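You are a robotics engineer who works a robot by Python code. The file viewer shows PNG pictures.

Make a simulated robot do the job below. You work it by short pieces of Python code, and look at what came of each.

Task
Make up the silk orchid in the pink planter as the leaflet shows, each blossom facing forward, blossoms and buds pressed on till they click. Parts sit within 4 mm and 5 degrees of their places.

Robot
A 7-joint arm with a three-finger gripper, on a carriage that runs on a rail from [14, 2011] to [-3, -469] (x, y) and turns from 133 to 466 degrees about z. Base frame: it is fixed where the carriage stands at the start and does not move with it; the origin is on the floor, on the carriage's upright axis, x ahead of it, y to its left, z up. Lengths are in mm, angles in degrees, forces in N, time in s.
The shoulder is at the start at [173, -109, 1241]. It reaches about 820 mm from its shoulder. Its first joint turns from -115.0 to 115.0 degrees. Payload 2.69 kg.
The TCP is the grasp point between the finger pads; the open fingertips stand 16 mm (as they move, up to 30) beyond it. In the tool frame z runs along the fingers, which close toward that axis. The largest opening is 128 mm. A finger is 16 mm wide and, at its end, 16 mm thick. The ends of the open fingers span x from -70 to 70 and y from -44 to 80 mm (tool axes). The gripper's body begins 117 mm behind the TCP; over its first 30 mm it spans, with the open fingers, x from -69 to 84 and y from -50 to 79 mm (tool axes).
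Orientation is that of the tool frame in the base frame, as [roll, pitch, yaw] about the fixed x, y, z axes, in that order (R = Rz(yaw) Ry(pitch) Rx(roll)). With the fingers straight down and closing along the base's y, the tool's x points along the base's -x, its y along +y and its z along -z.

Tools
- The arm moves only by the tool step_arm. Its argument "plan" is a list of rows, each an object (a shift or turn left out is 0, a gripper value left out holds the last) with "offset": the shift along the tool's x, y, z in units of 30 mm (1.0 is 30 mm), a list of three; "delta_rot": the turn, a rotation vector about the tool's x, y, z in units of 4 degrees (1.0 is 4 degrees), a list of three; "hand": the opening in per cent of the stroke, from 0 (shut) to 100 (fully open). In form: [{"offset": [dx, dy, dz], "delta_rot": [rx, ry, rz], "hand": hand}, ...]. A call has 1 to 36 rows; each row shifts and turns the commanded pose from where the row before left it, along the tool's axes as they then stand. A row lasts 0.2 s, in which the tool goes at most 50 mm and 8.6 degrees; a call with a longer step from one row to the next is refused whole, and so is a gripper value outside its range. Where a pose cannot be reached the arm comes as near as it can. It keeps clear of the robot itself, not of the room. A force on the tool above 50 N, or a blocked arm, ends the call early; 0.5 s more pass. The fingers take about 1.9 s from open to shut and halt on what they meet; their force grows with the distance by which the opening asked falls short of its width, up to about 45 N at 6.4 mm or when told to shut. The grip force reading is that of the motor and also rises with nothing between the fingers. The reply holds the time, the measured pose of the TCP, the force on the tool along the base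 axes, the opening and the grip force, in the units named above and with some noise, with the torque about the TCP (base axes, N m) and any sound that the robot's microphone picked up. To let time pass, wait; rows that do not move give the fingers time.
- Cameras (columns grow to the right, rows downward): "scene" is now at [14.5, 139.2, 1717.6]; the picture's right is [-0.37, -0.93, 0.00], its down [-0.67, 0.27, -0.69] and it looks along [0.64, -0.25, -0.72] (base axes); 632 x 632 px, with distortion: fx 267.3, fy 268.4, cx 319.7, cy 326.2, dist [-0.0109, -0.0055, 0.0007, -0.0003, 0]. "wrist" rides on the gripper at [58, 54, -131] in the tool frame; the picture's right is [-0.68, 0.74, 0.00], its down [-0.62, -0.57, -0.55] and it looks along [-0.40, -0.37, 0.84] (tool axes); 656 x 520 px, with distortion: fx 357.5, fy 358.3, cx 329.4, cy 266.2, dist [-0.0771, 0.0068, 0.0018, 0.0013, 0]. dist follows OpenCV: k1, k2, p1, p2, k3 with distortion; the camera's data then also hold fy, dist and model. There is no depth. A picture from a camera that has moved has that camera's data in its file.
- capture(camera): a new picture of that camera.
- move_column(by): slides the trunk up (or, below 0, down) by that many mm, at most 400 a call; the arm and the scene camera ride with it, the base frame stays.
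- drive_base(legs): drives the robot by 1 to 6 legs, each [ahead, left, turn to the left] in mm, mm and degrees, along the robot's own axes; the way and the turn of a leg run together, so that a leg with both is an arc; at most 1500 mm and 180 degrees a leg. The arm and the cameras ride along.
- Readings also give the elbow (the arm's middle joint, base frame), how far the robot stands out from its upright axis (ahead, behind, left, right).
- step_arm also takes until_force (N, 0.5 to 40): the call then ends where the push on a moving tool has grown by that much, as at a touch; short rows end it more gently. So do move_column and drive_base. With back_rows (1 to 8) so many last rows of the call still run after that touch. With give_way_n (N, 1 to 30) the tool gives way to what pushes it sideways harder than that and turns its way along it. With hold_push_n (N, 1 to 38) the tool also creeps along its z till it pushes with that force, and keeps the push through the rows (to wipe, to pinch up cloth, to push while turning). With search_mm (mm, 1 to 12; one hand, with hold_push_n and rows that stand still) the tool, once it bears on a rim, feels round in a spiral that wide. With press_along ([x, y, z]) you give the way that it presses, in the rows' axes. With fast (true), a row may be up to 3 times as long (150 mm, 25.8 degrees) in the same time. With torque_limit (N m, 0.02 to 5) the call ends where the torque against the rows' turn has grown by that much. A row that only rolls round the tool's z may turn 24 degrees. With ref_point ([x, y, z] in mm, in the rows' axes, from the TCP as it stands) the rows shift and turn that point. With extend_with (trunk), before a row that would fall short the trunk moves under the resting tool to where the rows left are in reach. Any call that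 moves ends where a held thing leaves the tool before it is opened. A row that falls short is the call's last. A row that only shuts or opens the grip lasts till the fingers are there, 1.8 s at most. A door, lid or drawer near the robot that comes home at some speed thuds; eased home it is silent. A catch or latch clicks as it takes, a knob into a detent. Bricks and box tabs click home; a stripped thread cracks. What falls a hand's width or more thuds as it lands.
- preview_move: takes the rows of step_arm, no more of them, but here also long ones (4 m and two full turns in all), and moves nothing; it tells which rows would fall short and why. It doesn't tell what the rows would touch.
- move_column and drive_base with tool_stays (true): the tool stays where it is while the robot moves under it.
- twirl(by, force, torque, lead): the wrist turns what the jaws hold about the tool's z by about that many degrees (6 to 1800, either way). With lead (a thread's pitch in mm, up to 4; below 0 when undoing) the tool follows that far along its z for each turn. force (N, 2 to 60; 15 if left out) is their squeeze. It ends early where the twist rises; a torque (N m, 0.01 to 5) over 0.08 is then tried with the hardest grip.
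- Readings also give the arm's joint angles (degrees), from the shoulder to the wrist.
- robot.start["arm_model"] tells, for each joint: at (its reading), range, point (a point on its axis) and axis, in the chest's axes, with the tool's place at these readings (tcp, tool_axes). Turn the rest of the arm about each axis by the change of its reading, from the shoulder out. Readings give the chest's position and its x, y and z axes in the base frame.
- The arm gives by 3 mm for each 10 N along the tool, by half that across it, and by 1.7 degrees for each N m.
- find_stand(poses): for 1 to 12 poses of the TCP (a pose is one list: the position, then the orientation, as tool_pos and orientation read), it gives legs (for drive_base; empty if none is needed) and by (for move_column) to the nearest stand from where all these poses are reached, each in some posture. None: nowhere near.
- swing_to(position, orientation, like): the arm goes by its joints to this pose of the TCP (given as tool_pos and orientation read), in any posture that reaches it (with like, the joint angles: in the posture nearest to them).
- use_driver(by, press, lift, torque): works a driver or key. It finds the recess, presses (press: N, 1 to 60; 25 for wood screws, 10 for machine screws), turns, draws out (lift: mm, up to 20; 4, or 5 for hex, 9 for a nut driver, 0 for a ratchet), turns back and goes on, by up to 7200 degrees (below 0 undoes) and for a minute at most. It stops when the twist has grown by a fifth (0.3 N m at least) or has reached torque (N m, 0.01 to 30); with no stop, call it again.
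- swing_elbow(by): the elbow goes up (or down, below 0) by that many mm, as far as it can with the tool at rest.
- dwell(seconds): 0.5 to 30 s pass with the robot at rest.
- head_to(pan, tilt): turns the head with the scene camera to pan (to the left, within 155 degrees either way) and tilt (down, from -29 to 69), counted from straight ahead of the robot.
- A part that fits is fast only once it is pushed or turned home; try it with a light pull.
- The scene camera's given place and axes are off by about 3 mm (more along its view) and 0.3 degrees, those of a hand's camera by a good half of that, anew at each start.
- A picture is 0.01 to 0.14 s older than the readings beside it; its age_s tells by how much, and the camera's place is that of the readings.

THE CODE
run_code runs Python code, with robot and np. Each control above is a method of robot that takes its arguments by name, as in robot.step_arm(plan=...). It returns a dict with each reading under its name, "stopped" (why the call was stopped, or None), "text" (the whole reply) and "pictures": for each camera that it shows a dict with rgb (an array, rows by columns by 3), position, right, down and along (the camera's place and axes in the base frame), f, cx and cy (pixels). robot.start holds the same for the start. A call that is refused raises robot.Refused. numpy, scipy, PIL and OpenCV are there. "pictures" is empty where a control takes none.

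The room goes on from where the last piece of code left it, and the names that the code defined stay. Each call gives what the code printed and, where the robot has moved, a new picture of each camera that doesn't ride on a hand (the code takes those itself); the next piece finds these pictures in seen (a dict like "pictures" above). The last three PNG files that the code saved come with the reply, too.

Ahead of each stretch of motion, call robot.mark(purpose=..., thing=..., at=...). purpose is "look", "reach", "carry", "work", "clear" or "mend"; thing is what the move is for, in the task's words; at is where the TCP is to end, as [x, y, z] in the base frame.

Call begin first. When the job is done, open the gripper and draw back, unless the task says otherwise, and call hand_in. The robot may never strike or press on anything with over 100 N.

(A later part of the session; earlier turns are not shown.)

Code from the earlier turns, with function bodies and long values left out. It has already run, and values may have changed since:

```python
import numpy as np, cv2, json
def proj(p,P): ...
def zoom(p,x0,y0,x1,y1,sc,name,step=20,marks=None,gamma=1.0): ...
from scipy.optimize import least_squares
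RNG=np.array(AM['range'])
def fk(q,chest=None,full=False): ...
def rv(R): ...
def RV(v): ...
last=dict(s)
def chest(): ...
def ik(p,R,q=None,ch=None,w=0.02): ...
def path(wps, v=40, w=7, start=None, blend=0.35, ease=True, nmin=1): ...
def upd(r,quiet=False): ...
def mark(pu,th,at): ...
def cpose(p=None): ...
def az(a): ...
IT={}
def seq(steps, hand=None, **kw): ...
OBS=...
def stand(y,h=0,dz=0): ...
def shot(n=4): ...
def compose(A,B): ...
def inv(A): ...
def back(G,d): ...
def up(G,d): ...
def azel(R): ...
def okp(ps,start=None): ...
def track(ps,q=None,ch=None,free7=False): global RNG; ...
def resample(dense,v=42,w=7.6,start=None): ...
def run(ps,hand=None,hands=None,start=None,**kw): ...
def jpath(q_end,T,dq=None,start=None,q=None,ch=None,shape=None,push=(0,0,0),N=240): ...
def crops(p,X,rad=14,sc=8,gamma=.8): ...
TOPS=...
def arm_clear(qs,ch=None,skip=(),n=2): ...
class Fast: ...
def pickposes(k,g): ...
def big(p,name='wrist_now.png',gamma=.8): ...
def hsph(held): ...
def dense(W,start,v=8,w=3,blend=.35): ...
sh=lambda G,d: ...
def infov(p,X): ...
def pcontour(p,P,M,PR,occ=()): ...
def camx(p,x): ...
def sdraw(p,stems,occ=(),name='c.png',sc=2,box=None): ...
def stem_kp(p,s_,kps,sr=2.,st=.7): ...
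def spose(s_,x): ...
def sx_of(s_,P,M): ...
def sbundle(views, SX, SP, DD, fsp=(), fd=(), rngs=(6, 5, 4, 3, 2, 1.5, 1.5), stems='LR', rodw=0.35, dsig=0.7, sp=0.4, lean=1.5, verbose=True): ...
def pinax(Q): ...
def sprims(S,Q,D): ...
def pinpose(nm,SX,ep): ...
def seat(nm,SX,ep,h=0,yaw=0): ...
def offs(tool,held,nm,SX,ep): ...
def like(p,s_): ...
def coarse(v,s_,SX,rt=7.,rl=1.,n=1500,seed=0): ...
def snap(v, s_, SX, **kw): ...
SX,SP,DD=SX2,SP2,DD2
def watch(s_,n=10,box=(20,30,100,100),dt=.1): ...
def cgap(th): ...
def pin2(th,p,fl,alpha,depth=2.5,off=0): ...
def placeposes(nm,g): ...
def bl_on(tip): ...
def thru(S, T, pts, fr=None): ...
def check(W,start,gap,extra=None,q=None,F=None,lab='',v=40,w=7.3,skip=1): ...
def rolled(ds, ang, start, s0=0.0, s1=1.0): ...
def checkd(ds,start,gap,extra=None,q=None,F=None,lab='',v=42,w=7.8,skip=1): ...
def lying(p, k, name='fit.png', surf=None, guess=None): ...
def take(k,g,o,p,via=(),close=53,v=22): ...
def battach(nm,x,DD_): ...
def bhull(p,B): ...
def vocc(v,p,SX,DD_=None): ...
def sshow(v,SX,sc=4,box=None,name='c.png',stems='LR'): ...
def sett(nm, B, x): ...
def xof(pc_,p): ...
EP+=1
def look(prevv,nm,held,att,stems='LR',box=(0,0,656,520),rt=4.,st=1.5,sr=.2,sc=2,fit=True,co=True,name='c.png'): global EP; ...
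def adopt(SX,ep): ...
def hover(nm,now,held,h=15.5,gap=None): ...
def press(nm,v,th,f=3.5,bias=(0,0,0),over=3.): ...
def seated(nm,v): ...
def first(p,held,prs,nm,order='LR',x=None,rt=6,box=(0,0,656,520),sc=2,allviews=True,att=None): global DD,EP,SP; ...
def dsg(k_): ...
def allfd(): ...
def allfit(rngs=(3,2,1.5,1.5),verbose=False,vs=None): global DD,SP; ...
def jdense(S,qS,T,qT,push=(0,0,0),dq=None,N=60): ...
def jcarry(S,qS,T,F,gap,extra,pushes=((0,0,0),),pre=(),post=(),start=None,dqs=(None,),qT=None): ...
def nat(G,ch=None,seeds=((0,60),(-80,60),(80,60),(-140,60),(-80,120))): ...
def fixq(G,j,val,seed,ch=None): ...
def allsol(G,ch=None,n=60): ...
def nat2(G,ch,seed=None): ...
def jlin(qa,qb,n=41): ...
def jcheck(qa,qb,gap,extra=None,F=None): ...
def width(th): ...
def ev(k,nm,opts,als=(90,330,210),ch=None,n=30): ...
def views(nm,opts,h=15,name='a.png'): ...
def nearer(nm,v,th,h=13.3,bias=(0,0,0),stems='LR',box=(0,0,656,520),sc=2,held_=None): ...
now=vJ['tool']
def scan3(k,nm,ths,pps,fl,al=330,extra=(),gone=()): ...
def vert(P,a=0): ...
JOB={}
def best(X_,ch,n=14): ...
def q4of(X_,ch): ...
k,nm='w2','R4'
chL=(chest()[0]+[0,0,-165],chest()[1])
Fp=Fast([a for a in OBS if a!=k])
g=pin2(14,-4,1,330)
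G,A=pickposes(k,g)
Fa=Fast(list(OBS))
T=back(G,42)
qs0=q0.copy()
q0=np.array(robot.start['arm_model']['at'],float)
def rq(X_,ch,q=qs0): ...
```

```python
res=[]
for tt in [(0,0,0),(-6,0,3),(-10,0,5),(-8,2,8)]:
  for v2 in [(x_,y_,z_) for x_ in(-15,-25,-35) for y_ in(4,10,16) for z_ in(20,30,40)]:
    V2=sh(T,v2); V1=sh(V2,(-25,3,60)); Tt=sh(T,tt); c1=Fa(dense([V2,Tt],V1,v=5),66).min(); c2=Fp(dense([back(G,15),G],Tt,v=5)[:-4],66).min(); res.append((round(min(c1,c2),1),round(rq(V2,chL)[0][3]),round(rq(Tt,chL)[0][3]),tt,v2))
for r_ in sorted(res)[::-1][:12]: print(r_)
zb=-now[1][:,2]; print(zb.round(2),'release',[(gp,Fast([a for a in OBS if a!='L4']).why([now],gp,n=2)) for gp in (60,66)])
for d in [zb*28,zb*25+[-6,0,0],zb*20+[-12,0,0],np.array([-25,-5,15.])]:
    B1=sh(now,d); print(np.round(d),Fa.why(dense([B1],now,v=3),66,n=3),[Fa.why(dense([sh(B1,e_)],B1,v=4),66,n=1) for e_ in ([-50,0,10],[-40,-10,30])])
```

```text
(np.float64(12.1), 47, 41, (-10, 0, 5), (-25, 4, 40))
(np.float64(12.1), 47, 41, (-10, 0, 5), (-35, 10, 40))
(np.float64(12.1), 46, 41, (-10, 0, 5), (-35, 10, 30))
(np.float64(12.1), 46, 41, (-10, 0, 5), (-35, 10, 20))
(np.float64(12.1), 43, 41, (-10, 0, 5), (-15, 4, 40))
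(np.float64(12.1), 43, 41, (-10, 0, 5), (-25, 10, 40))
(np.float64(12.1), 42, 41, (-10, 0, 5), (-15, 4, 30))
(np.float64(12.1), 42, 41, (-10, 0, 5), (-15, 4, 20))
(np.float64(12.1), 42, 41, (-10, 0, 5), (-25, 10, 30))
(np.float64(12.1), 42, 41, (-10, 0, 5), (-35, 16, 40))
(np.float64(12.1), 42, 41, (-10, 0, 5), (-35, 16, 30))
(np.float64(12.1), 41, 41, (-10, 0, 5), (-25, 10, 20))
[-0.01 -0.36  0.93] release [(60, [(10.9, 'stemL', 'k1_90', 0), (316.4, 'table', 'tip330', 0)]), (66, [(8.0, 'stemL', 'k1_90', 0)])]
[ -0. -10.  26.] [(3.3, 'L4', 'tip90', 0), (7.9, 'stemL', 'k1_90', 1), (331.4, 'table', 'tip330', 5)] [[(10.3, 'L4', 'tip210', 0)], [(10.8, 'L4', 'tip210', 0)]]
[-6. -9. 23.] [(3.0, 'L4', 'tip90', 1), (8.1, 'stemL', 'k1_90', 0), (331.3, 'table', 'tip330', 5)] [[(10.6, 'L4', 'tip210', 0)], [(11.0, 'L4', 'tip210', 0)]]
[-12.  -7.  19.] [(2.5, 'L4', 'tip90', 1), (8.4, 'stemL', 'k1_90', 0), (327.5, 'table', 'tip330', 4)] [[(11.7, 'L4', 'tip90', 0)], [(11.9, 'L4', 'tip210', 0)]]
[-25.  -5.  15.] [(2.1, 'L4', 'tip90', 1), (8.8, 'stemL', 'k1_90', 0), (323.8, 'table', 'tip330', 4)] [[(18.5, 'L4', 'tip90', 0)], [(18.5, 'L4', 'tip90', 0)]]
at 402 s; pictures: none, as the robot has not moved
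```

```python
DZ=168; chL=(chest()[0]+[0,0,-DZ],chest()[1]); Tt=sh(T,(-10,0,5)); V2=sh(T,(-26,7,36)); V1=sh(T,(-50,8,95)); Vh=up(V1,DZ)
B1=sh(now,(-14,-8,20)); B2=sh(B1,(-50,0,8)); qB=track(dense([B1,B2],now))[-1,:7]; qV=rq(V1,chL)[0]; print(qB.round(),qV.round(),Vh[0].round())
print('drop',Fa.why(dense([V1],Vh),66,n=2),'in',Fa.why(dense([V2,Tt],V1,v=5),66,n=3),arm_clear(track(dense([V2,Tt,G],V1,v=15),q=qV,ch=chL),ch=chL,n=3))
for push in [(0,0,0),(-20,0,20)]:
    ds=dense([B1,B2],now,v=4)+jpath(qV,Vh,start=B2,q=qB,push=push)
    ps,q1=checkd(ds,now,66,skip=8,v=42,w=8.2); print(np.array([p_[0] for p_ in ps])[::2].round().astype(int).tolist()); print(okp(ps,start=now))
print(track(ps).round()[::2,:7])
```

```text
[  26.  -61.   20.   95. -142.  -63. -101.] [-60.  -2.  63.  53. -92. 127. -67.] [ 478.  -96. 1094.]
drop [(99.0, 'table', 'palm', 0)] in [(14.4, 'leafFL', 'tip330', 13), (16.7, 'leafboard', 'k1_210', 20), (26.3, 'leafL', 'k1_330', 20)] [(66.2, 'leafboard', 'j6', 10), (106.1, 'table', 'j6', 10), (117.4, 'leafL', 'j6', 10)]
 30 rows; clear [(15.9, 'stemL', 'tip210', 37), (16.6, 'L4', 'tip90', 0), (99.0, 'table', 'palm', 250)] of 260 
   q end [-54.  -9.  63.  52. -93. 129. -68.   0.] err 0.0 |q5|,|q7| max [142. 103.] q6 -67.0 129.0 arm [(131.8, 'stemR', 'j6', 0), (135.9, 'stemL', 'j6', 4)]
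[[547, -221, 1122], [508, -198, 1138], [552, -129, 1155], [598, -68, 1179], [642, -22, 1205], [682, 8, 1229], [715, 23, 1247], [739, 24, 1258], [751, 14, 1259], [749, -4, 1250], [731, -27, 1230], [696, -51, 1203], [643, -73, 1169], [574, -89, 1133], [498, -96, 1101]]
(True, 'every row is in reach')
 30 rows; clear [(16.6, 'L4', 'tip90', 0), (99.0, 'table', 'palm', 249)] of 260 
   q end [-60.  -2.  63.  53. -92. 127. -67.   0.] err 0.0 |q5|,|q7| max [145. 103.] q6 -67.0 127.0 arm [(131.7, 'stemR', 'j6', 0), (156.3, 'stemL', 'j6', 4)]
[[547, -221, 1122], [504, -198, 1142], [543, -128, 1165], [585, -68, 1192], [627, -22, 1221], [664, 8, 1247], [696, 23, 1266], [719, 24, 1278], [731, 14, 1279], [730, -4, 1269], [714, -27, 1249], [681, -50, 1220], [633, -72, 1184], [568, -88, 1144], [496, -96, 1105]]
(True, 'every row is in reach')
[[  24.  -53.   29.   84. -140.  -67. -103.]
 [  25.  -61.   21.   94. -141.  -59.  -99.]
 [  22.  -60.   24.   90. -139.  -46.  -94.]
 [  17.  -58.   27.   86. -139.  -33.  -87.]
 [  10.  -53.   29.   84. -142.  -18.  -79.]
 [  -4.  -40.   29.   86. -145.   -4.  -72.]
 [ -19.  -24.   29.   88. -138.   10.  -74.]
 [ -28.  -16.   32.   85. -127.   22.  -77.]
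 [ -33.  -13.   36.   82. -120.   36.  -78.]
 [ -38.  -11.   40.   77. -114.   50.  -77.]
 [ -42.   -9.   44.   73. -109.   65.  -76.]
 [ -47.   -7.   48.   69. -105.   79.  -74.]
 [ -51.   -6.   52.   65. -100.   94.  -72.]
 [ -55.   -4.   56.   60.  -97.  109.  -69.]
 [ -59.   -2.   61.   55.  -93.  124.  -67.]]
at 402 s; pictures: scene
```

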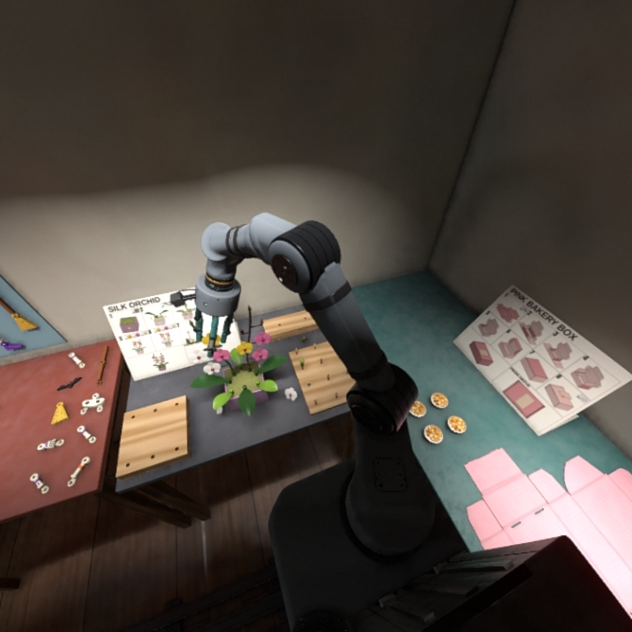

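```python
shp=lambda t:np.sin(np.pi*t)
def fitdq(qa,qb,S,E,push=(0,0,0),idx=(0,2,3),ch=None):
    ch=ch or chest(); ts=np.linspace(.1,.9,9)
    def f_(x):
        dq=np.zeros(7); dq[list(idx)]=x; out=[]
        for t in ts:
            P=fk(qa+(qb-qa)*t+shp(t)*dq,ch)[0]; out.append(P-(S[0]*(1-t)+E[0]*t+shp(t)*np.array(push)))
        return np.r_[np.ravel(out),.3*x]
    x=least_squares(f_,np.zeros(len(idx))).x; dq=np.zeros(7); dq[list(idx)]=x; return dq
for push in [(0,0,0),(-10,0,10)]:
    dq=fitdq(qB,qV,B2,Vh,push); ds=dense([B1,B2],now,v=4)+jpath(qV,Vh,dq=dq,start=B2,q=qB,shape=shp)
    ps,q1=checkd(ds,now,66,skip=8,v=42,w=8.2); print(dq.round(),np.array([p_[0] for p_ in ps])[::2].round().astype(int).tolist()); print(okp(ps,start=now))
print(track(ps).round()[::2,:7])
```

```text
30 rows; clear [(16.6, 'L4', 'tip90', 0), (16.6, 'stemL', 'tip210', 181), (99.0, 'table', 'palm', 64)] of 260 
   q end [-57.  -5.  63.  53. -92. 128. -67.   0.] err 0.0 |q5|,|q7| max [155. 103.] q6 -67.0 128.0 arm [(131.7, 'stemR', 'j6', 0), (165.4, 'stemL', 'j6', 0)]
[ -9.   0. -34.  71.   0.   0.   0.] [[547, -221, 1122], [480, -202, 1127], [445, -162, 1107], [428, -148, 1086], [434, -148, 1074], [456, -153, 1074], [487, -156, 1087], [518, -155, 1110], [544, -152, 1135], [561, -147, 1158], [568, -142, 1172], [564, -135, 1175], [549, -128, 1164], [524, -117, 1140], [489, -101, 1104]]
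(True, 'every row is in reach')
 30 rows; clear [(16.6, 'L4', 'tip90', 0), (27.8, 'stemL', 'tip210', 180), (99.0, 'table', 'palm', 60)] of 260 
   q end [-54.  -9.  63.  53. -93. 129. -68.   0.] err 0.0 |q5|,|q7| max [155. 103.] q6 -67.0 129.0 arm [(131.7, 'stemR', 'j6', 0), (165.4, 'stemL', 'j6', 0)]
[-10.   0. -37.  73.   0.   0.   0.] [[547, -221, 1122], [478, -202, 1129], [440, -161, 1111], [421, -148, 1092], [426, -149, 1081], [448, -153, 1082], [478, -156, 1097], [510, -155, 1120], [536, -151, 1146], [554, -146, 1168], [562, -141, 1181], [559, -134, 1183], [546, -126, 1170], [522, -116, 1144], [488, -101, 1105]]
(True, 'every row is in reach')
[[  24.  -53.   29.   84. -140.  -67. -103.]
 [  26.  -63.   20.   99. -141.  -57.  -98.]
 [  26.  -71.   17.  110. -139.  -38.  -89.]
 [  21.  -74.   14.  122. -145.  -19.  -73.]
 [  -8.  -45.    3.  143. -155.   -1.  -60.]
 [ -15.  -42.    3.  147. -117.   16.  -91.]
 [ -20.  -41.    6.  146. -113.   31.  -87.]
 [ -24.  -39.    9.  141. -110.   45.  -84.]
 [ -29.  -36.   15.  134. -107.   59.  -82.]
 [ -33.  -32.   21.  124. -105.   71.  -79.]
 [ -37.  -28.   28.  113. -103.   83.  -77.]
 [ -41.  -24.   35.  100. -101.   94.  -75.]
 [ -45.  -19.   43.   86.  -98.  105.  -73.]
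 [ -49.  -15.   52.   72.  -96.  116.  -70.]
 [ -53.  -10.   61.   56.  -93.  127.  -68.]]
at 402 s; pictures: scene
```

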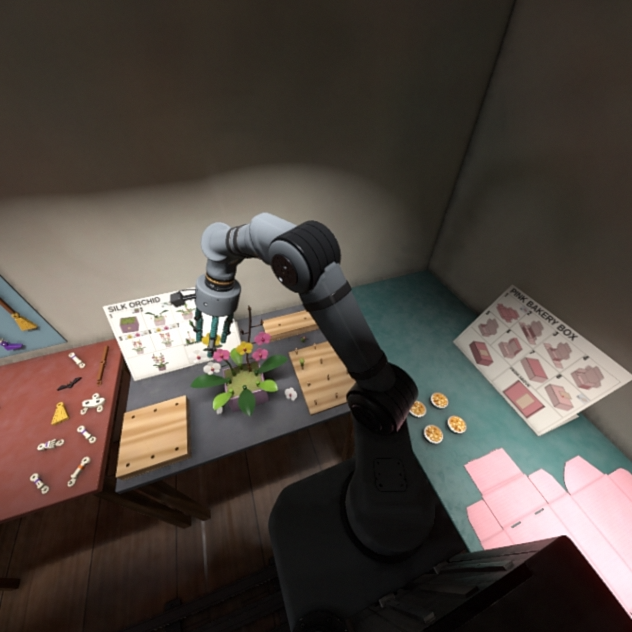

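```python
def wpath(qa,qb,S,E,bulge=(0,0,0),ch=None,N=120,curve=None,dq=None,tw=None):
    ch=ch or chest(); A_=fk(qa,ch); B_=fk(qb,ch); out=[]; qs=[]; x=qa[:4].copy(); dq=np.zeros(7) if dq is None else np.array(dq,float)
    for t in np.linspace(0,1,N)[1:]:
        u=tw(t) if tw else t; ql=qa+(qb-qa)*u+dq*np.sin(np.pi*u); P=curve(t) if curve else S[0]*(1-t)+E[0]*t+np.sin(np.pi*t)*np.array(bulge); Pm=P-(1-t)*(S[0]-A_[0])-t*(E[0]-B_[0])
        x=least_squares(lambda x:np.r_[fk(np.r_[x,ql[4:]],ch)[0]-Pm,.05*(x[1]-ql[1])],np.clip(x,RNG[:4,0]+3.1,RNG[:4,1]-3.1),bounds=(RNG[:4,0]+3,RNG[:4,1]-3),xtol=1e-5).x; q_=np.r_[x,ql[4:]]; P2,R_=fk(q_,ch)
        out.append((P2+P-Pm,RV((1-t)*rv(S[1]@A_[1].T)+t*rv(E[1]@B_[1].T))@R_)); qs.append(q_)
    return out,np.array(qs)
for bl in [(0,0,0),(10,0,15),(20,15,20)]:
    d2,qs=wpath(qB,qV,B2,Vh,bl); ds=dense([B1,B2],now,v=4)+d2
    ps,q1=checkd(ds,now,66,skip=8,v=42,w=8.2); print(qs.max(0).round(),np.array([p_[0] for p_ in ps])[::2].round().astype(int).tolist()); print(okp(ps,start=now))
print(track(ps).round()[::2,:7]); print([np.round(azel(p_[1])).tolist() for p_ in ps[::2]])
```

```text
30 rows; clear [(16.6, 'L4', 'tip90', 0), (99.0, 'table', 'palm', 52)] of 140 
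   q end [-53. -10.  63.  52. -93. 130. -68.   0.] err 0.0 |q5|,|q7| max [149. 103.] q6 -67.0 130.0 arm [(131.9, 'stemR', 'j6', 0), (165.6, 'stemL', 'j6', 0)]
[ 26.  -2.  63. 144. -92. 127. -67.] [[546, -221, 1122], [494, -220, 1133], [493, -210, 1130], [491, -200, 1127], [490, -188, 1123], [488, -174, 1119], [486, -155, 1113], [484, -145, 1109], [483, -136, 1106], [482, -126, 1103], [481, -119, 1101], [480, -112, 1099], [480, -107, 1097], [479, -102, 1096], [478, -97, 1094]]
(True, 'every row is in reach')
 30 rows; clear [(16.6, 'L4', 'tip90', 0), (99.0, 'table', 'palm', 54)] of 140 
   q end [-55.  -8.  63.  53. -93. 129. -67.   0.] err 0.0 |q5|,|q7| max [149. 103.] q6 -67.0 129.0 arm [(131.8, 'stemR', 'j6', 0), (165.5, 'stemL', 'j6', 0)]
[ 26.  -2.  63. 144. -92. 127. -67.] [[547, -221, 1122], [495, -220, 1134], [496, -210, 1135], [497, -200, 1135], [497, -189, 1134], [497, -176, 1133], [496, -158, 1128], [494, -147, 1124], [492, -137, 1120], [489, -127, 1114], [487, -119, 1109], [484, -113, 1105], [482, -107, 1101], [481, -102, 1098], [479, -97, 1095]]
(True, 'every row is in reach')
 30 rows; clear [(16.6, 'L4', 'tip90', 0), (99.0, 'table', 'palm', 58)] of 140 
   q end [-62.   2.  63.  53. -92. 126. -67.   0.] err 0.0 |q5|,|q7| max [149. 103.] q6 -67.0 126.0 arm [(131.7, 'stemR', 'j6', 0), (165.4, 'stemL', 'j6', 0)]
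[ 26.  -2.  63. 144. -92. 127. -67.] [[547, -221, 1122], [495, -219, 1135], [499, -206, 1136], [502, -192, 1138], [505, -177, 1138], [507, -162, 1138], [507, -148, 1135], [504, -135, 1130], [501, -125, 1124], [496, -117, 1118], [492, -111, 1112], [489, -107, 1107], [485, -103, 1103], [482, -100, 1099], [479, -97, 1095]]
(True, 'every row is in reach')
[[  24.  -53.   29.   84. -140.  -67. -103.]
 [  27.  -61.   20.   97. -141.  -58.  -99.]
 [  29.  -65.   17.  105. -139.  -45.  -94.]
 [  29.  -68.   14.  113. -139.  -29.  -85.]
 [  18.  -62.    8.  125. -148.  -10.  -70.]
 [ -13.  -30.   -2.  142. -144.    6.  -70.]
 [ -31.  -16.   -1.  146. -129.   23.  -78.]
 [ -43.  -13.    7.  144. -119.   44.  -79.]
 [ -52.  -12.   20.  136. -112.   63.  -77.]
 [ -57.  -10.   32.  124. -106.   78.  -75.]
 [ -61.   -8.   42.  111. -102.   90.  -73.]
 [ -62.   -5.   50.   97.  -99.  100.  -71.]
 [ -63.   -3.   55.   83.  -97.  109.  -70.]
 [ -63.   -1.   59.   69.  -95.  117.  -68.]
 [ -63.    1.   62.   57.  -93.  124.  -67.]]
[[-92.0, 69.0], [-95.0, 67.0], [-105.0, 60.0], [-116.0, 55.0], [-128.0, 50.0], [-140.0, 46.0], [-155.0, 42.0], [-170.0, 37.0], [176.0, 31.0], [163.0, 24.0], [153.0, 19.0], [144.0, 17.0], [136.0, 19.0], [128.0, 23.0], [121.0, 29.0]]
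at 402 s; pictures: scene
```

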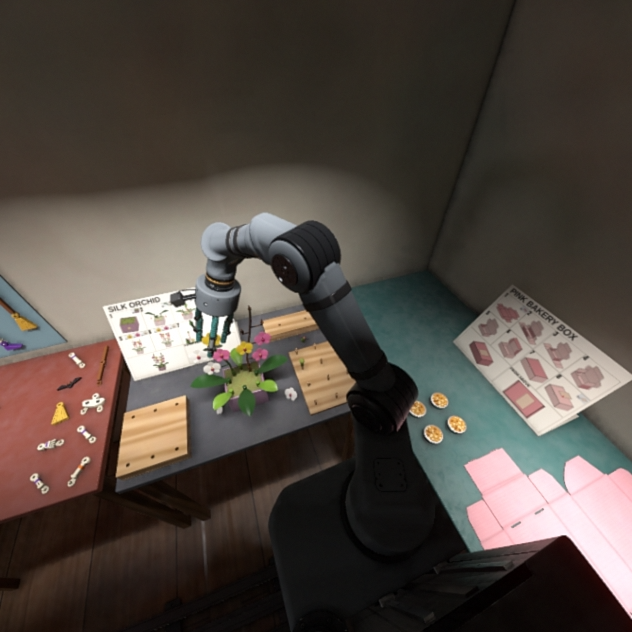

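```python
ps=path([B1],start=now,v=14,ease=False)+resample(dense([B2],B1,v=4)+d2,v=42,w=8.2,start=B1); ok=okp(ps,start=now); print(ok,len(ps))
if ok[0]:
    mark('clear','yellow blossom',B1[0]); seq([{'g':66.5}])
    mark('reach','white blossom',G[0]); r=run(ps,start=now)
    c_=cpose(); print(c_[0].round(1),Vh[0].round(1),Fa.why(dense([up(c_,-DZ)],c_),66,n=2))
```

```text
(True, 'every row is in reach') 32
t 402.8 pos [557.0, -217.4, 1108.8] ori [162.6, -12.0, 144.8] F [-0.1, -0.1, -0.5] T [-0.01, 0.0, 0.02] gap 66.6 gf 0.0 
 q [23.0, -52.1, 31.7, 82.2, -140.5, -66.2, -104.9] chest [-3.0, -465.9, 1206.7]  
  >> mean force: [-0.45, 0.05, -0.04]
  >> joints allow a turn about the tool's z of: [290.0, -80.0]
t 409.7 pos [476.8, -96.6, 1097.3] ori [-141.3, -48.7, -106.8] F [0.1, 0.4, 0.1] T [-0.01, -0.02, 0.04] gap 66.6 gf 0.1 
 q [-61.6, 0.5, 61.3, 55.1, -91.5, 125.4, -65.8] chest [-3.0, -465.8, 1206.4]  
  >> joints allow a turn about the tool's z of: [280.0, -100.0]
 cam-err [-1.64  0.24  4.05] [ 0.39 -0.04  0.3 ]
[ 476.6  -95.8 1097.8] [ 478.3  -96.  1093.7] [(99.0, 'table', 'camera', 0)]
at 410 s; pictures: scene
```

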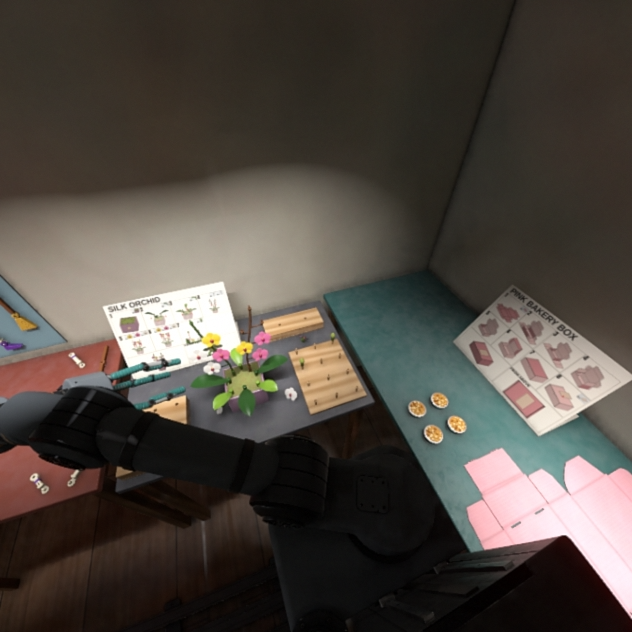

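```python
r=upd(robot.move_column(by=-DZ))
p=shot(); big(p); print(proj(p,np.array([IT[k]['P']])),{a:proj(p,np.array(TOPS[a])[None]).round(1).tolist() for a in TOPS})
```

```text
t 412.1 pos [475.8, -96.9, 929.5] ori [-141.4, -48.9, -106.7] F [-0.9, 0.3, 0.5] T [-0.02, -0.03, -0.01] gap 66.6 gf 0.0 
 q [-62.2, 1.2, 61.1, 55.4, -91.4, 125.1, -65.6] chest [-2.8, -465.1, 1038.2]  
[409.73 232.51] {'B': [252.3, 168.5], 'L': [282.5, 183.5], 'FL': [306.7, 148.3], 'F': [295.9, 100.8], 'R': [261.9, 98.1], 'FR': [282.4, 61.2]}
at 412 s; pictures: scene, wrist_now.png
```

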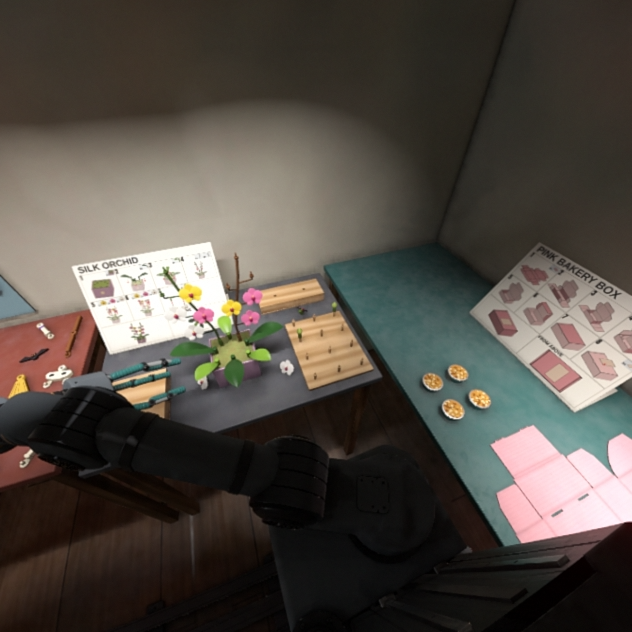

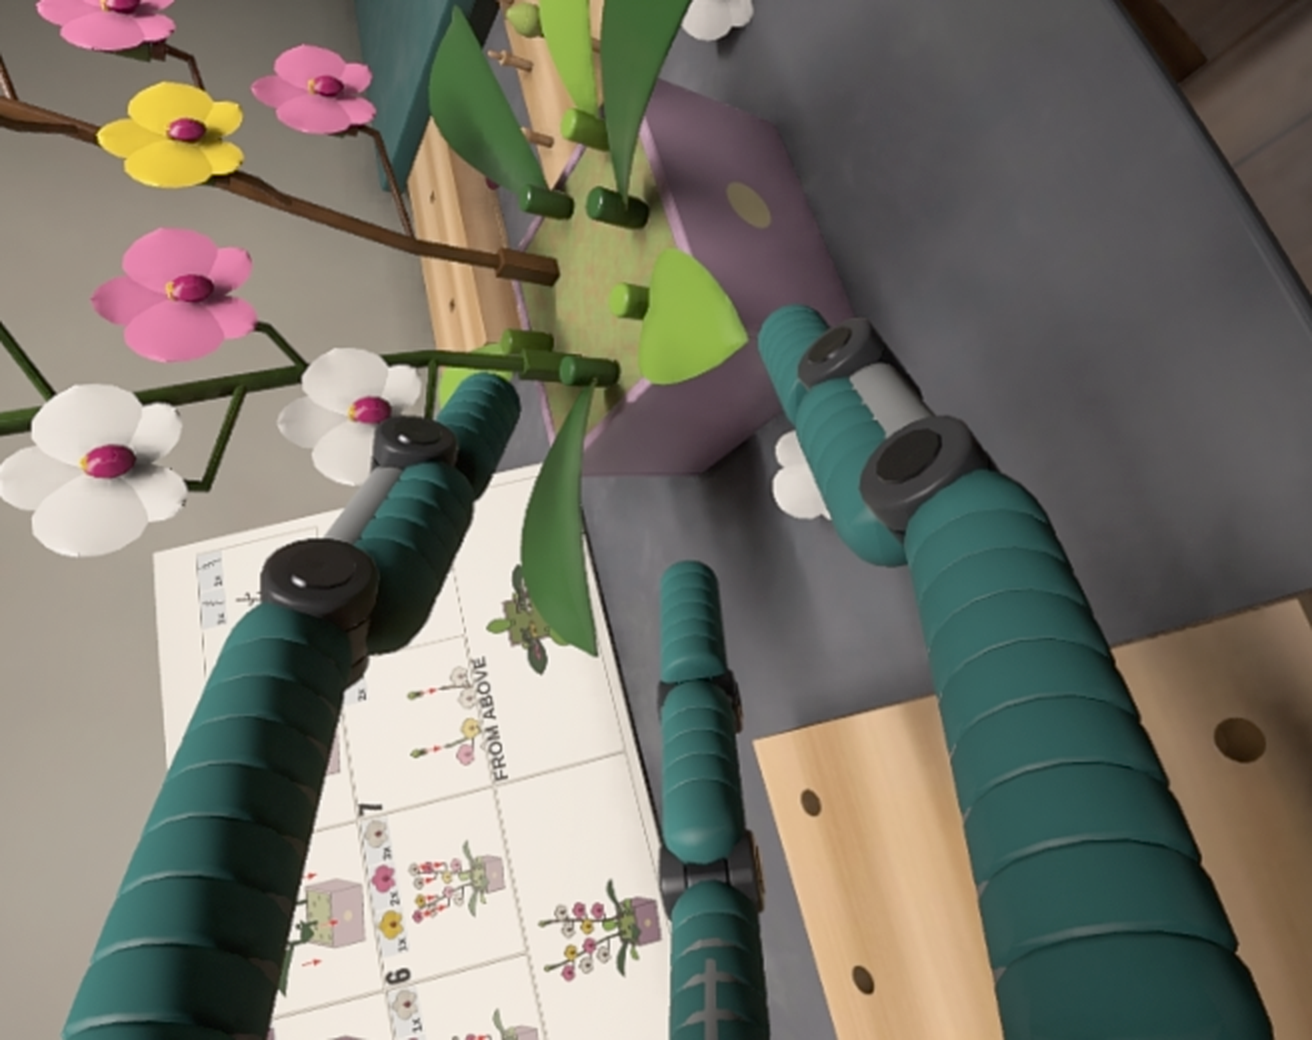

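```python
ks_=['L','FL','F','R','FR']; crops(p,[(283.5,185),(308.5,150.5),(297,101.5),(262.5,99),(284.5,62)],rad=12,sc=9).save('a.png')
```

```text
[[283.5, 185.0], [308.5, 150.5], [297.0, 101.5], [262.5, 99.0], [284.5, 62.0]]
at 412 s; pictures: a.png
```

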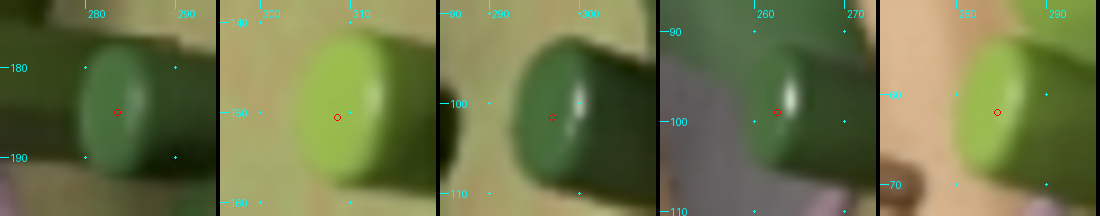

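```python
prs=[(np.array(TOPS[a]),u) for a,u in zip(ks_,[(283.2,184.7),(309,149.3),(297.1,100.8),(262.5,98.6),(284.2,61.2)])]
vP=first(p,None,prs,'R4'); pc=camx(p,vP['x']); now=vP['tool']; print(now[0].round(1),V1[0].round(1),rv(now[1]@V1[1].T).round(1))
X_=np.r_[OBS['leafL'][::2,:3],OBS['leafFL'][::2,:3]]; zoom(pc,230,90,430,340,4,'b.png',marks=[tuple(u) for u in proj(pc,X_)])
```

```text
pnp [ 3.84 -2.37 -0.   -0.14  0.39 -0.08] res px [ 0.3  0.1 -0.6 -0.1  0.4  0.3  0.2 -0.2 -0.4 -0. ] sd [2.   1.15 1.94]
coarse L [ 1.3  0.5 -0.2 -0.3  0.1] score 0.31
coarse R [ 1.2  0.5  0.7 -0.2  0.4] score 0.40
cam [ 3.94 -2.04  0.38 -0.05  0.36 -0.18] {'pts': [0.5, -0.0, -0.5, -0.3, 0.4, 0.3, 0.1, -0.1, -0.5, 0.0], 'L': (0.38, 253), 'R': (0.22, 284), 'R1': (0.22, 159), 'R2': (0.15, 172), 'L1': (0.23, 119), 'L2': (0.2, 168), 'R3': (0.46, 88), 'L3': (0.43, 158)}
stem (29, 'L') [-0.78  0.29 -0.16 -0.59 -0.25 -0.5 ]
stem (29, 'R') [ 0.68 -0.46  0.19  0.84 -0.11  0.26]
all: cam [ 3.21 -2.28  2.15  0.05  0.65  0.04] {'pts': [0.2, -0.3, -0.6, -0.2, 0.4, 0.4, -0.0, -0.3, -0.5, 0.1], 'L': (0.26, 254), 'R': (0.19, 281), 'R1': (0.16, 159), 'R2': (0.11, 172), 'L1': (0.14, 119), 'L2': (0.13, 169), 'R3': (0.16, 88), 'L3': (0.21, 157)} [[-0.22, -0.22, 0.2, -0.9, -0.41, -0.6], [0.32, -0.15, 0.25, 0.89, 0.22, 0.41]] fo -0.34
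{'L1': [0.1, 0.3, 0.5], 'L2': [-0.1, 0.1, 0.4], 'L3': [0.5, -0.0, 0.0], 'L4': [-0.3, 0.1, 0.5], 'L5': [0.9, -0.1, -0.2], 'Lt': [0.3, -0.2, 0.5], 'R1': [0.1, 0.2, 0.6], 'R2': [-0.1, 0.2, 0.3], 'R3': [0.3, -0.2, -0.1], 'R4': [-0.2, 0.1, 0.5], 'R5': [0.7, -0.0, -0.1], 'Rt': [0.3, -0.2, 0.6], 'Rb1': [-0.3, 0.8, 0.6], 'Rr1': [-0.1, -0.5, -0.2], 'Rb2': [0.1, 0.4, 0.3], 'Rr2': [-0.0, -0.1, -0.2], 'Lb1': [-0.5, 0.8, 0.6], 'Lr1': [-0.2, 0.1, 0.2], 'Lb2': [-0.0, 0.4, 0.2], 'Lr2': [-0.1, 0.7, 0.3], 'Rb3': [-0.2, 0.9, 0.9], 'Rr3': [0.2, -0.0, 0.0], 'Lb3': [-0.7, 0.9, 0.6], 'Lr3': [-0.2, 0.2, 0.1], 'Lb4': [-0.1, 0.3, 0.3], 'Lr4': [-0.2, 0.1, 0.2]}
[479.6 -99.  930.8] [478.3 -96.  925.7] [0.3 0.5 0.5]
at 412 s; pictures: c.png, b.png
```

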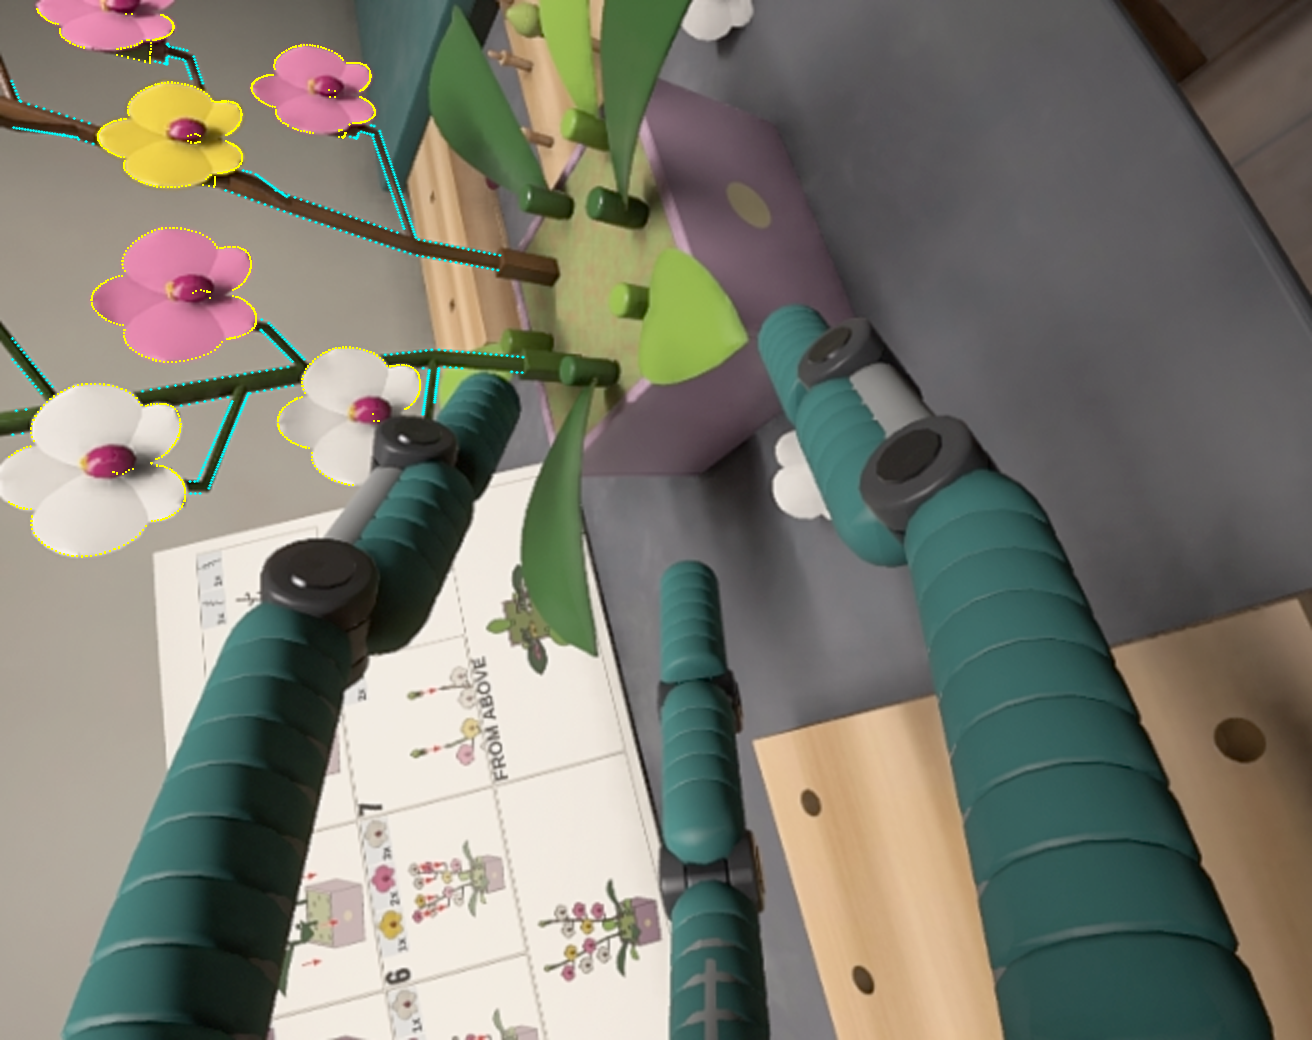

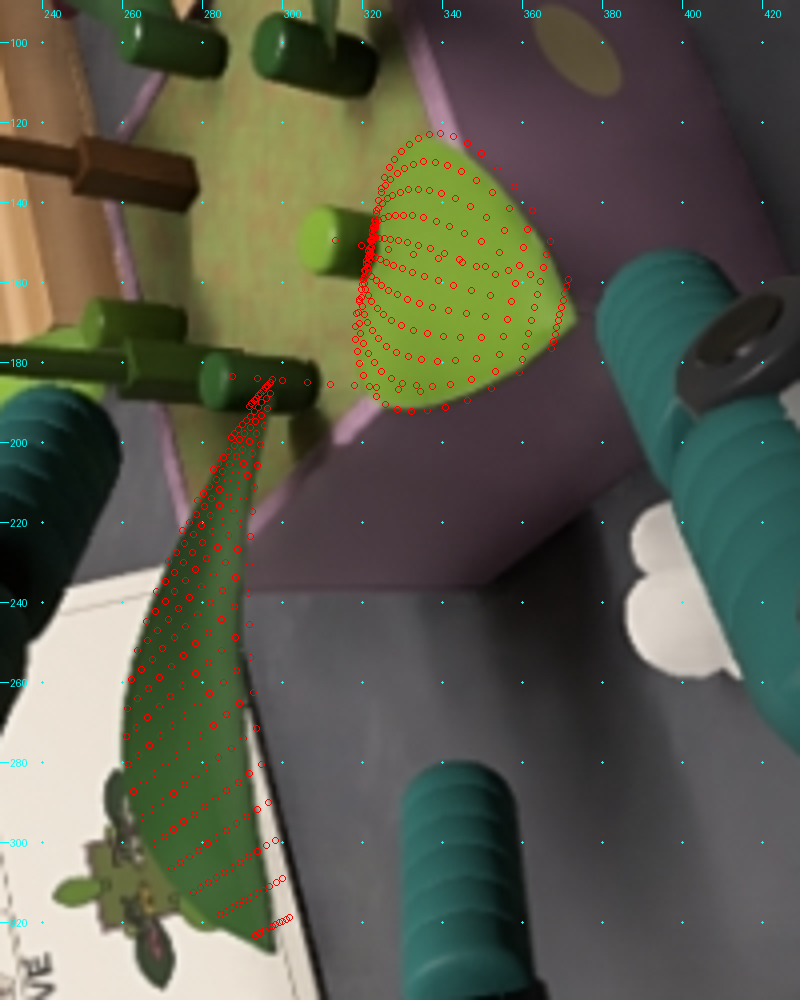

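```python
adopt(SX,EP); Fa=Fast(list(OBS)); ps,q1=check([V2,Tt],now,66.6,v=24); ok=okp(ps,start=now); print(ok)
if ok[0]:
    r=run(ps,start=now); p=shot(); big(p); print(proj(p,np.array([IT[k]['P']])))
```

```text
6 rows; clear [(14.5, 'leafFL', 'tip330', 8), (16.5, 'leafboard', 'k1_210', 12), (26.1, 'leafL', 'k1_330', 12), (35.6, 'table', 'tip210', 12)] of 14 
   q end [-59.   2.  78.  42. -89. 119. -61.   0.] err 0.0 |q5|,|q7| max [90. 65.] q6 119.0 123.0 arm [(101.7, 'leafboard', 'j6', 2), (141.6, 'table', 'j6', 2)]
(True, 'every row is in reach')
t 413.8 pos [515.7, -101.9, 835.1] ori [-140.5, -49.2, -107.9] F [0.7, -0.5, 0.6] T [-0.04, 0.01, -0.03] gap 66.6 gf 0.1 
 q [-58.9, 1.0, 78.9, 40.3, -90.2, 120.1, -62.0] chest [-2.7, -464.9, 1038.1]  
  >> joints allow a turn about the tool's z of: [260.0, -110.0]
 cam-err [-2.42  2.6   0.01] [-0.09 -0.62 -0.  ]
[353.23 210.57]
at 414 s; pictures: scene, wrist_now.png
```

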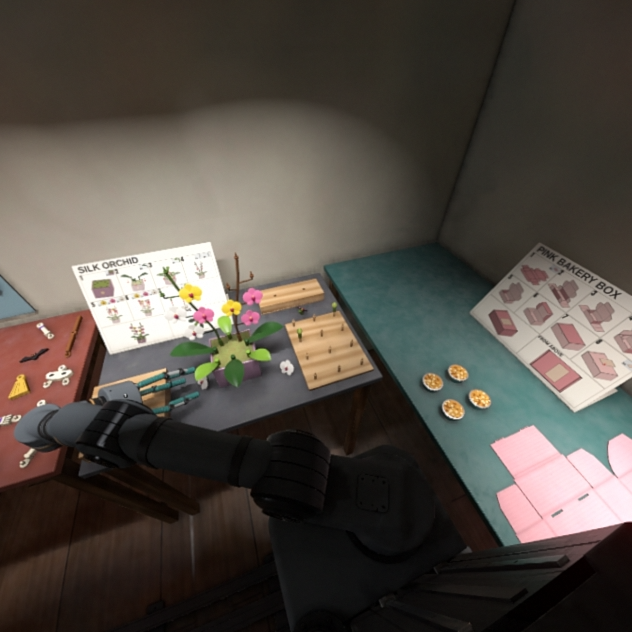

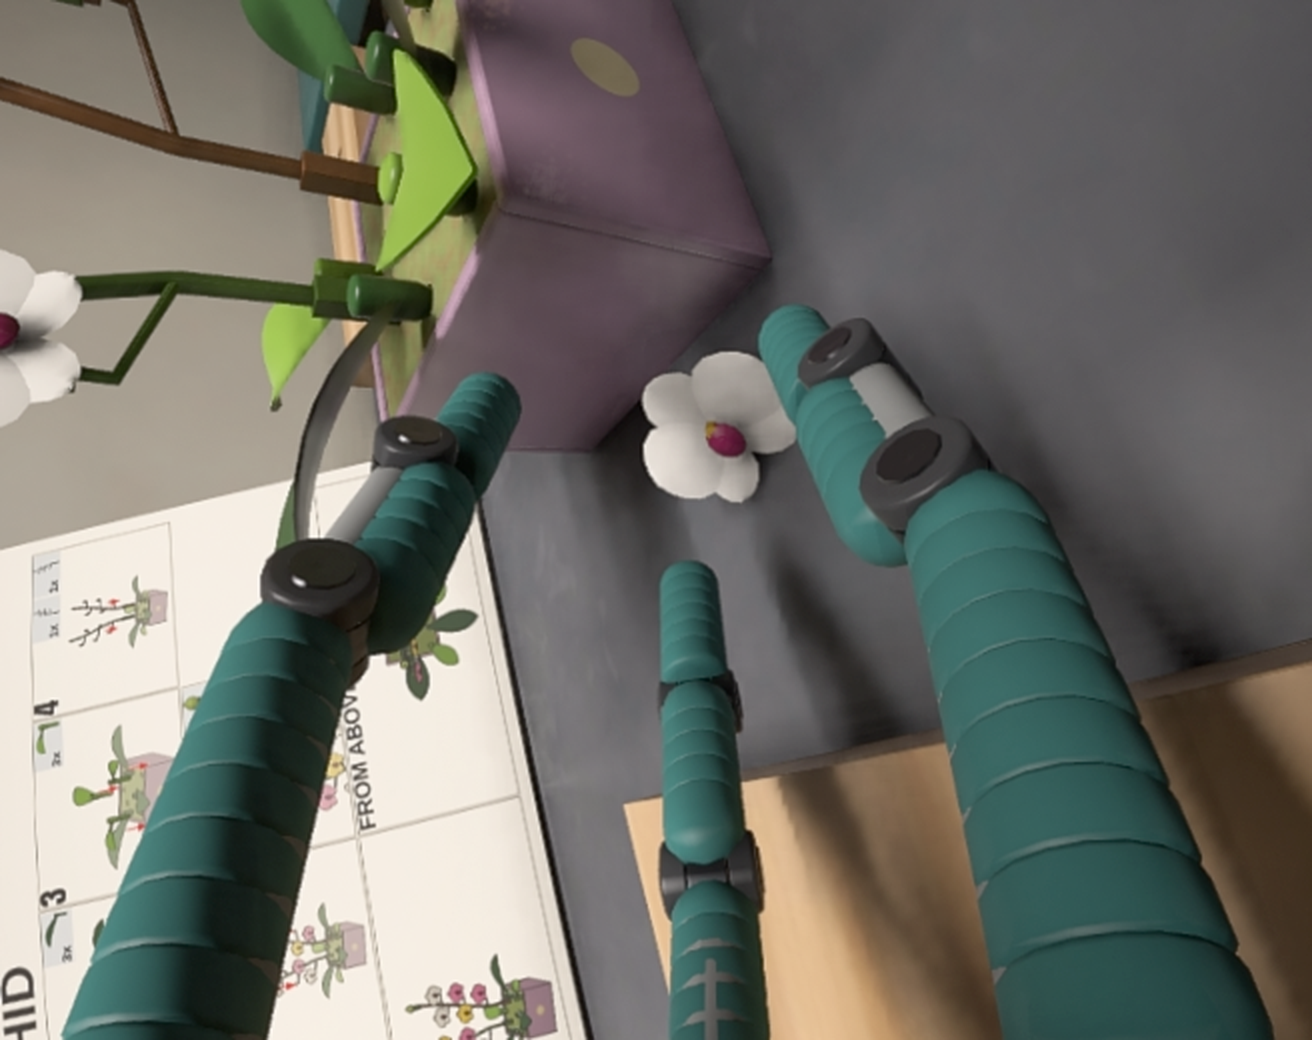

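```python
o=lying(p,k,guess=np.array([-3,3.,-2]))
```

```text
w2 seen P [ 546.46 -139.22  784.13] az 119.6 el 34.3 roll -10.8 | map P [ 549.51 -142.95  782.43] az 119.2 el 34.8 roll -10.0 | offset [ 3.1 -3.7 -1.7] rms 0.09 138 0 sd [0.5  0.31 0.44]
at 414 s; pictures: fit.png
```

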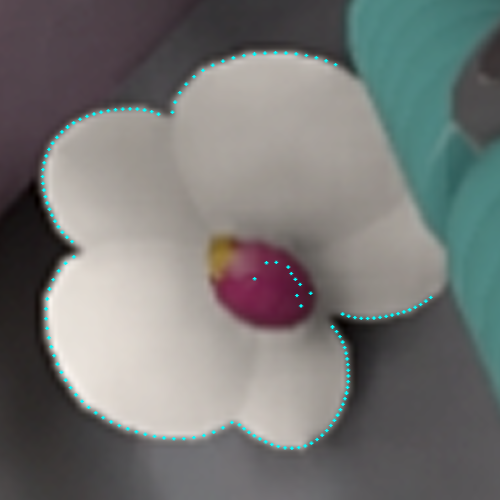

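```python
G=compose((IT[k]['P'],o['R']),g)
held,p=take(k,g,o,p,via=[back(G,20)],close=54)
if held is not None: print(held[0].round(1),inv(g)[0].round(1),rv(held[1]@inv(g)[1].T).round(1),held[0][:2]@az(60)[:2])
```

```text
way in [(9.2, 'planter', 'tip330', 12), (9.6, 'table', 'tip210', 12)] blossom [(2.5, 'w2', 'tip90', 15)]
t 416.1 pos [542.3, -134.7, 809.8] ori [-140.5, -49.2, -108.0] F [0.3, 1.2, 0.2] T [-0.01, -0.03, 0.01] gap 66.6 gf 0.1 
 q [-55.9, 1.6, 78.0, 48.8, -86.1, 109.4, -52.4] chest [-2.8, -465.0, 1038.1]  
  >> joints allow a turn about the tool's z of: [250.0, -120.0]
 cam-err [-3.51  0.81  1.64] [-0.11  0.2  -0.02]
t 417.3 pos [542.6, -133.7, 809.0] ori [-140.5, -49.2, -108.0] F [0.3, -0.6, -0.4] T [0.0, 0.0, 0.0] gap 59.9 gf 25.9 
 q [-55.9, 1.5, 78.0, 49.0, -86.1, 109.4, -52.2] chest [-2.8, -465.0, 1038.1]  
  >> mean force: [-0.17, -0.14, 0.15]
  >> joints allow a turn about the tool's z of: [250.0, -120.0]
in hand: shift [0.34 0.52 0.14] turn(blossom axes) [-0.02  0.38 -2.02] rms 0.1 115 0 sd [0.41 0.22 0.35 0.52 0.57 0.21]
[-16.  10.  21.] [-16.3   9.4  20.8] [ 0.2 -0.1  2. ] 0.6248392937426843
at 417 s; pictures: scene, fit.png, wrist_now.png
```

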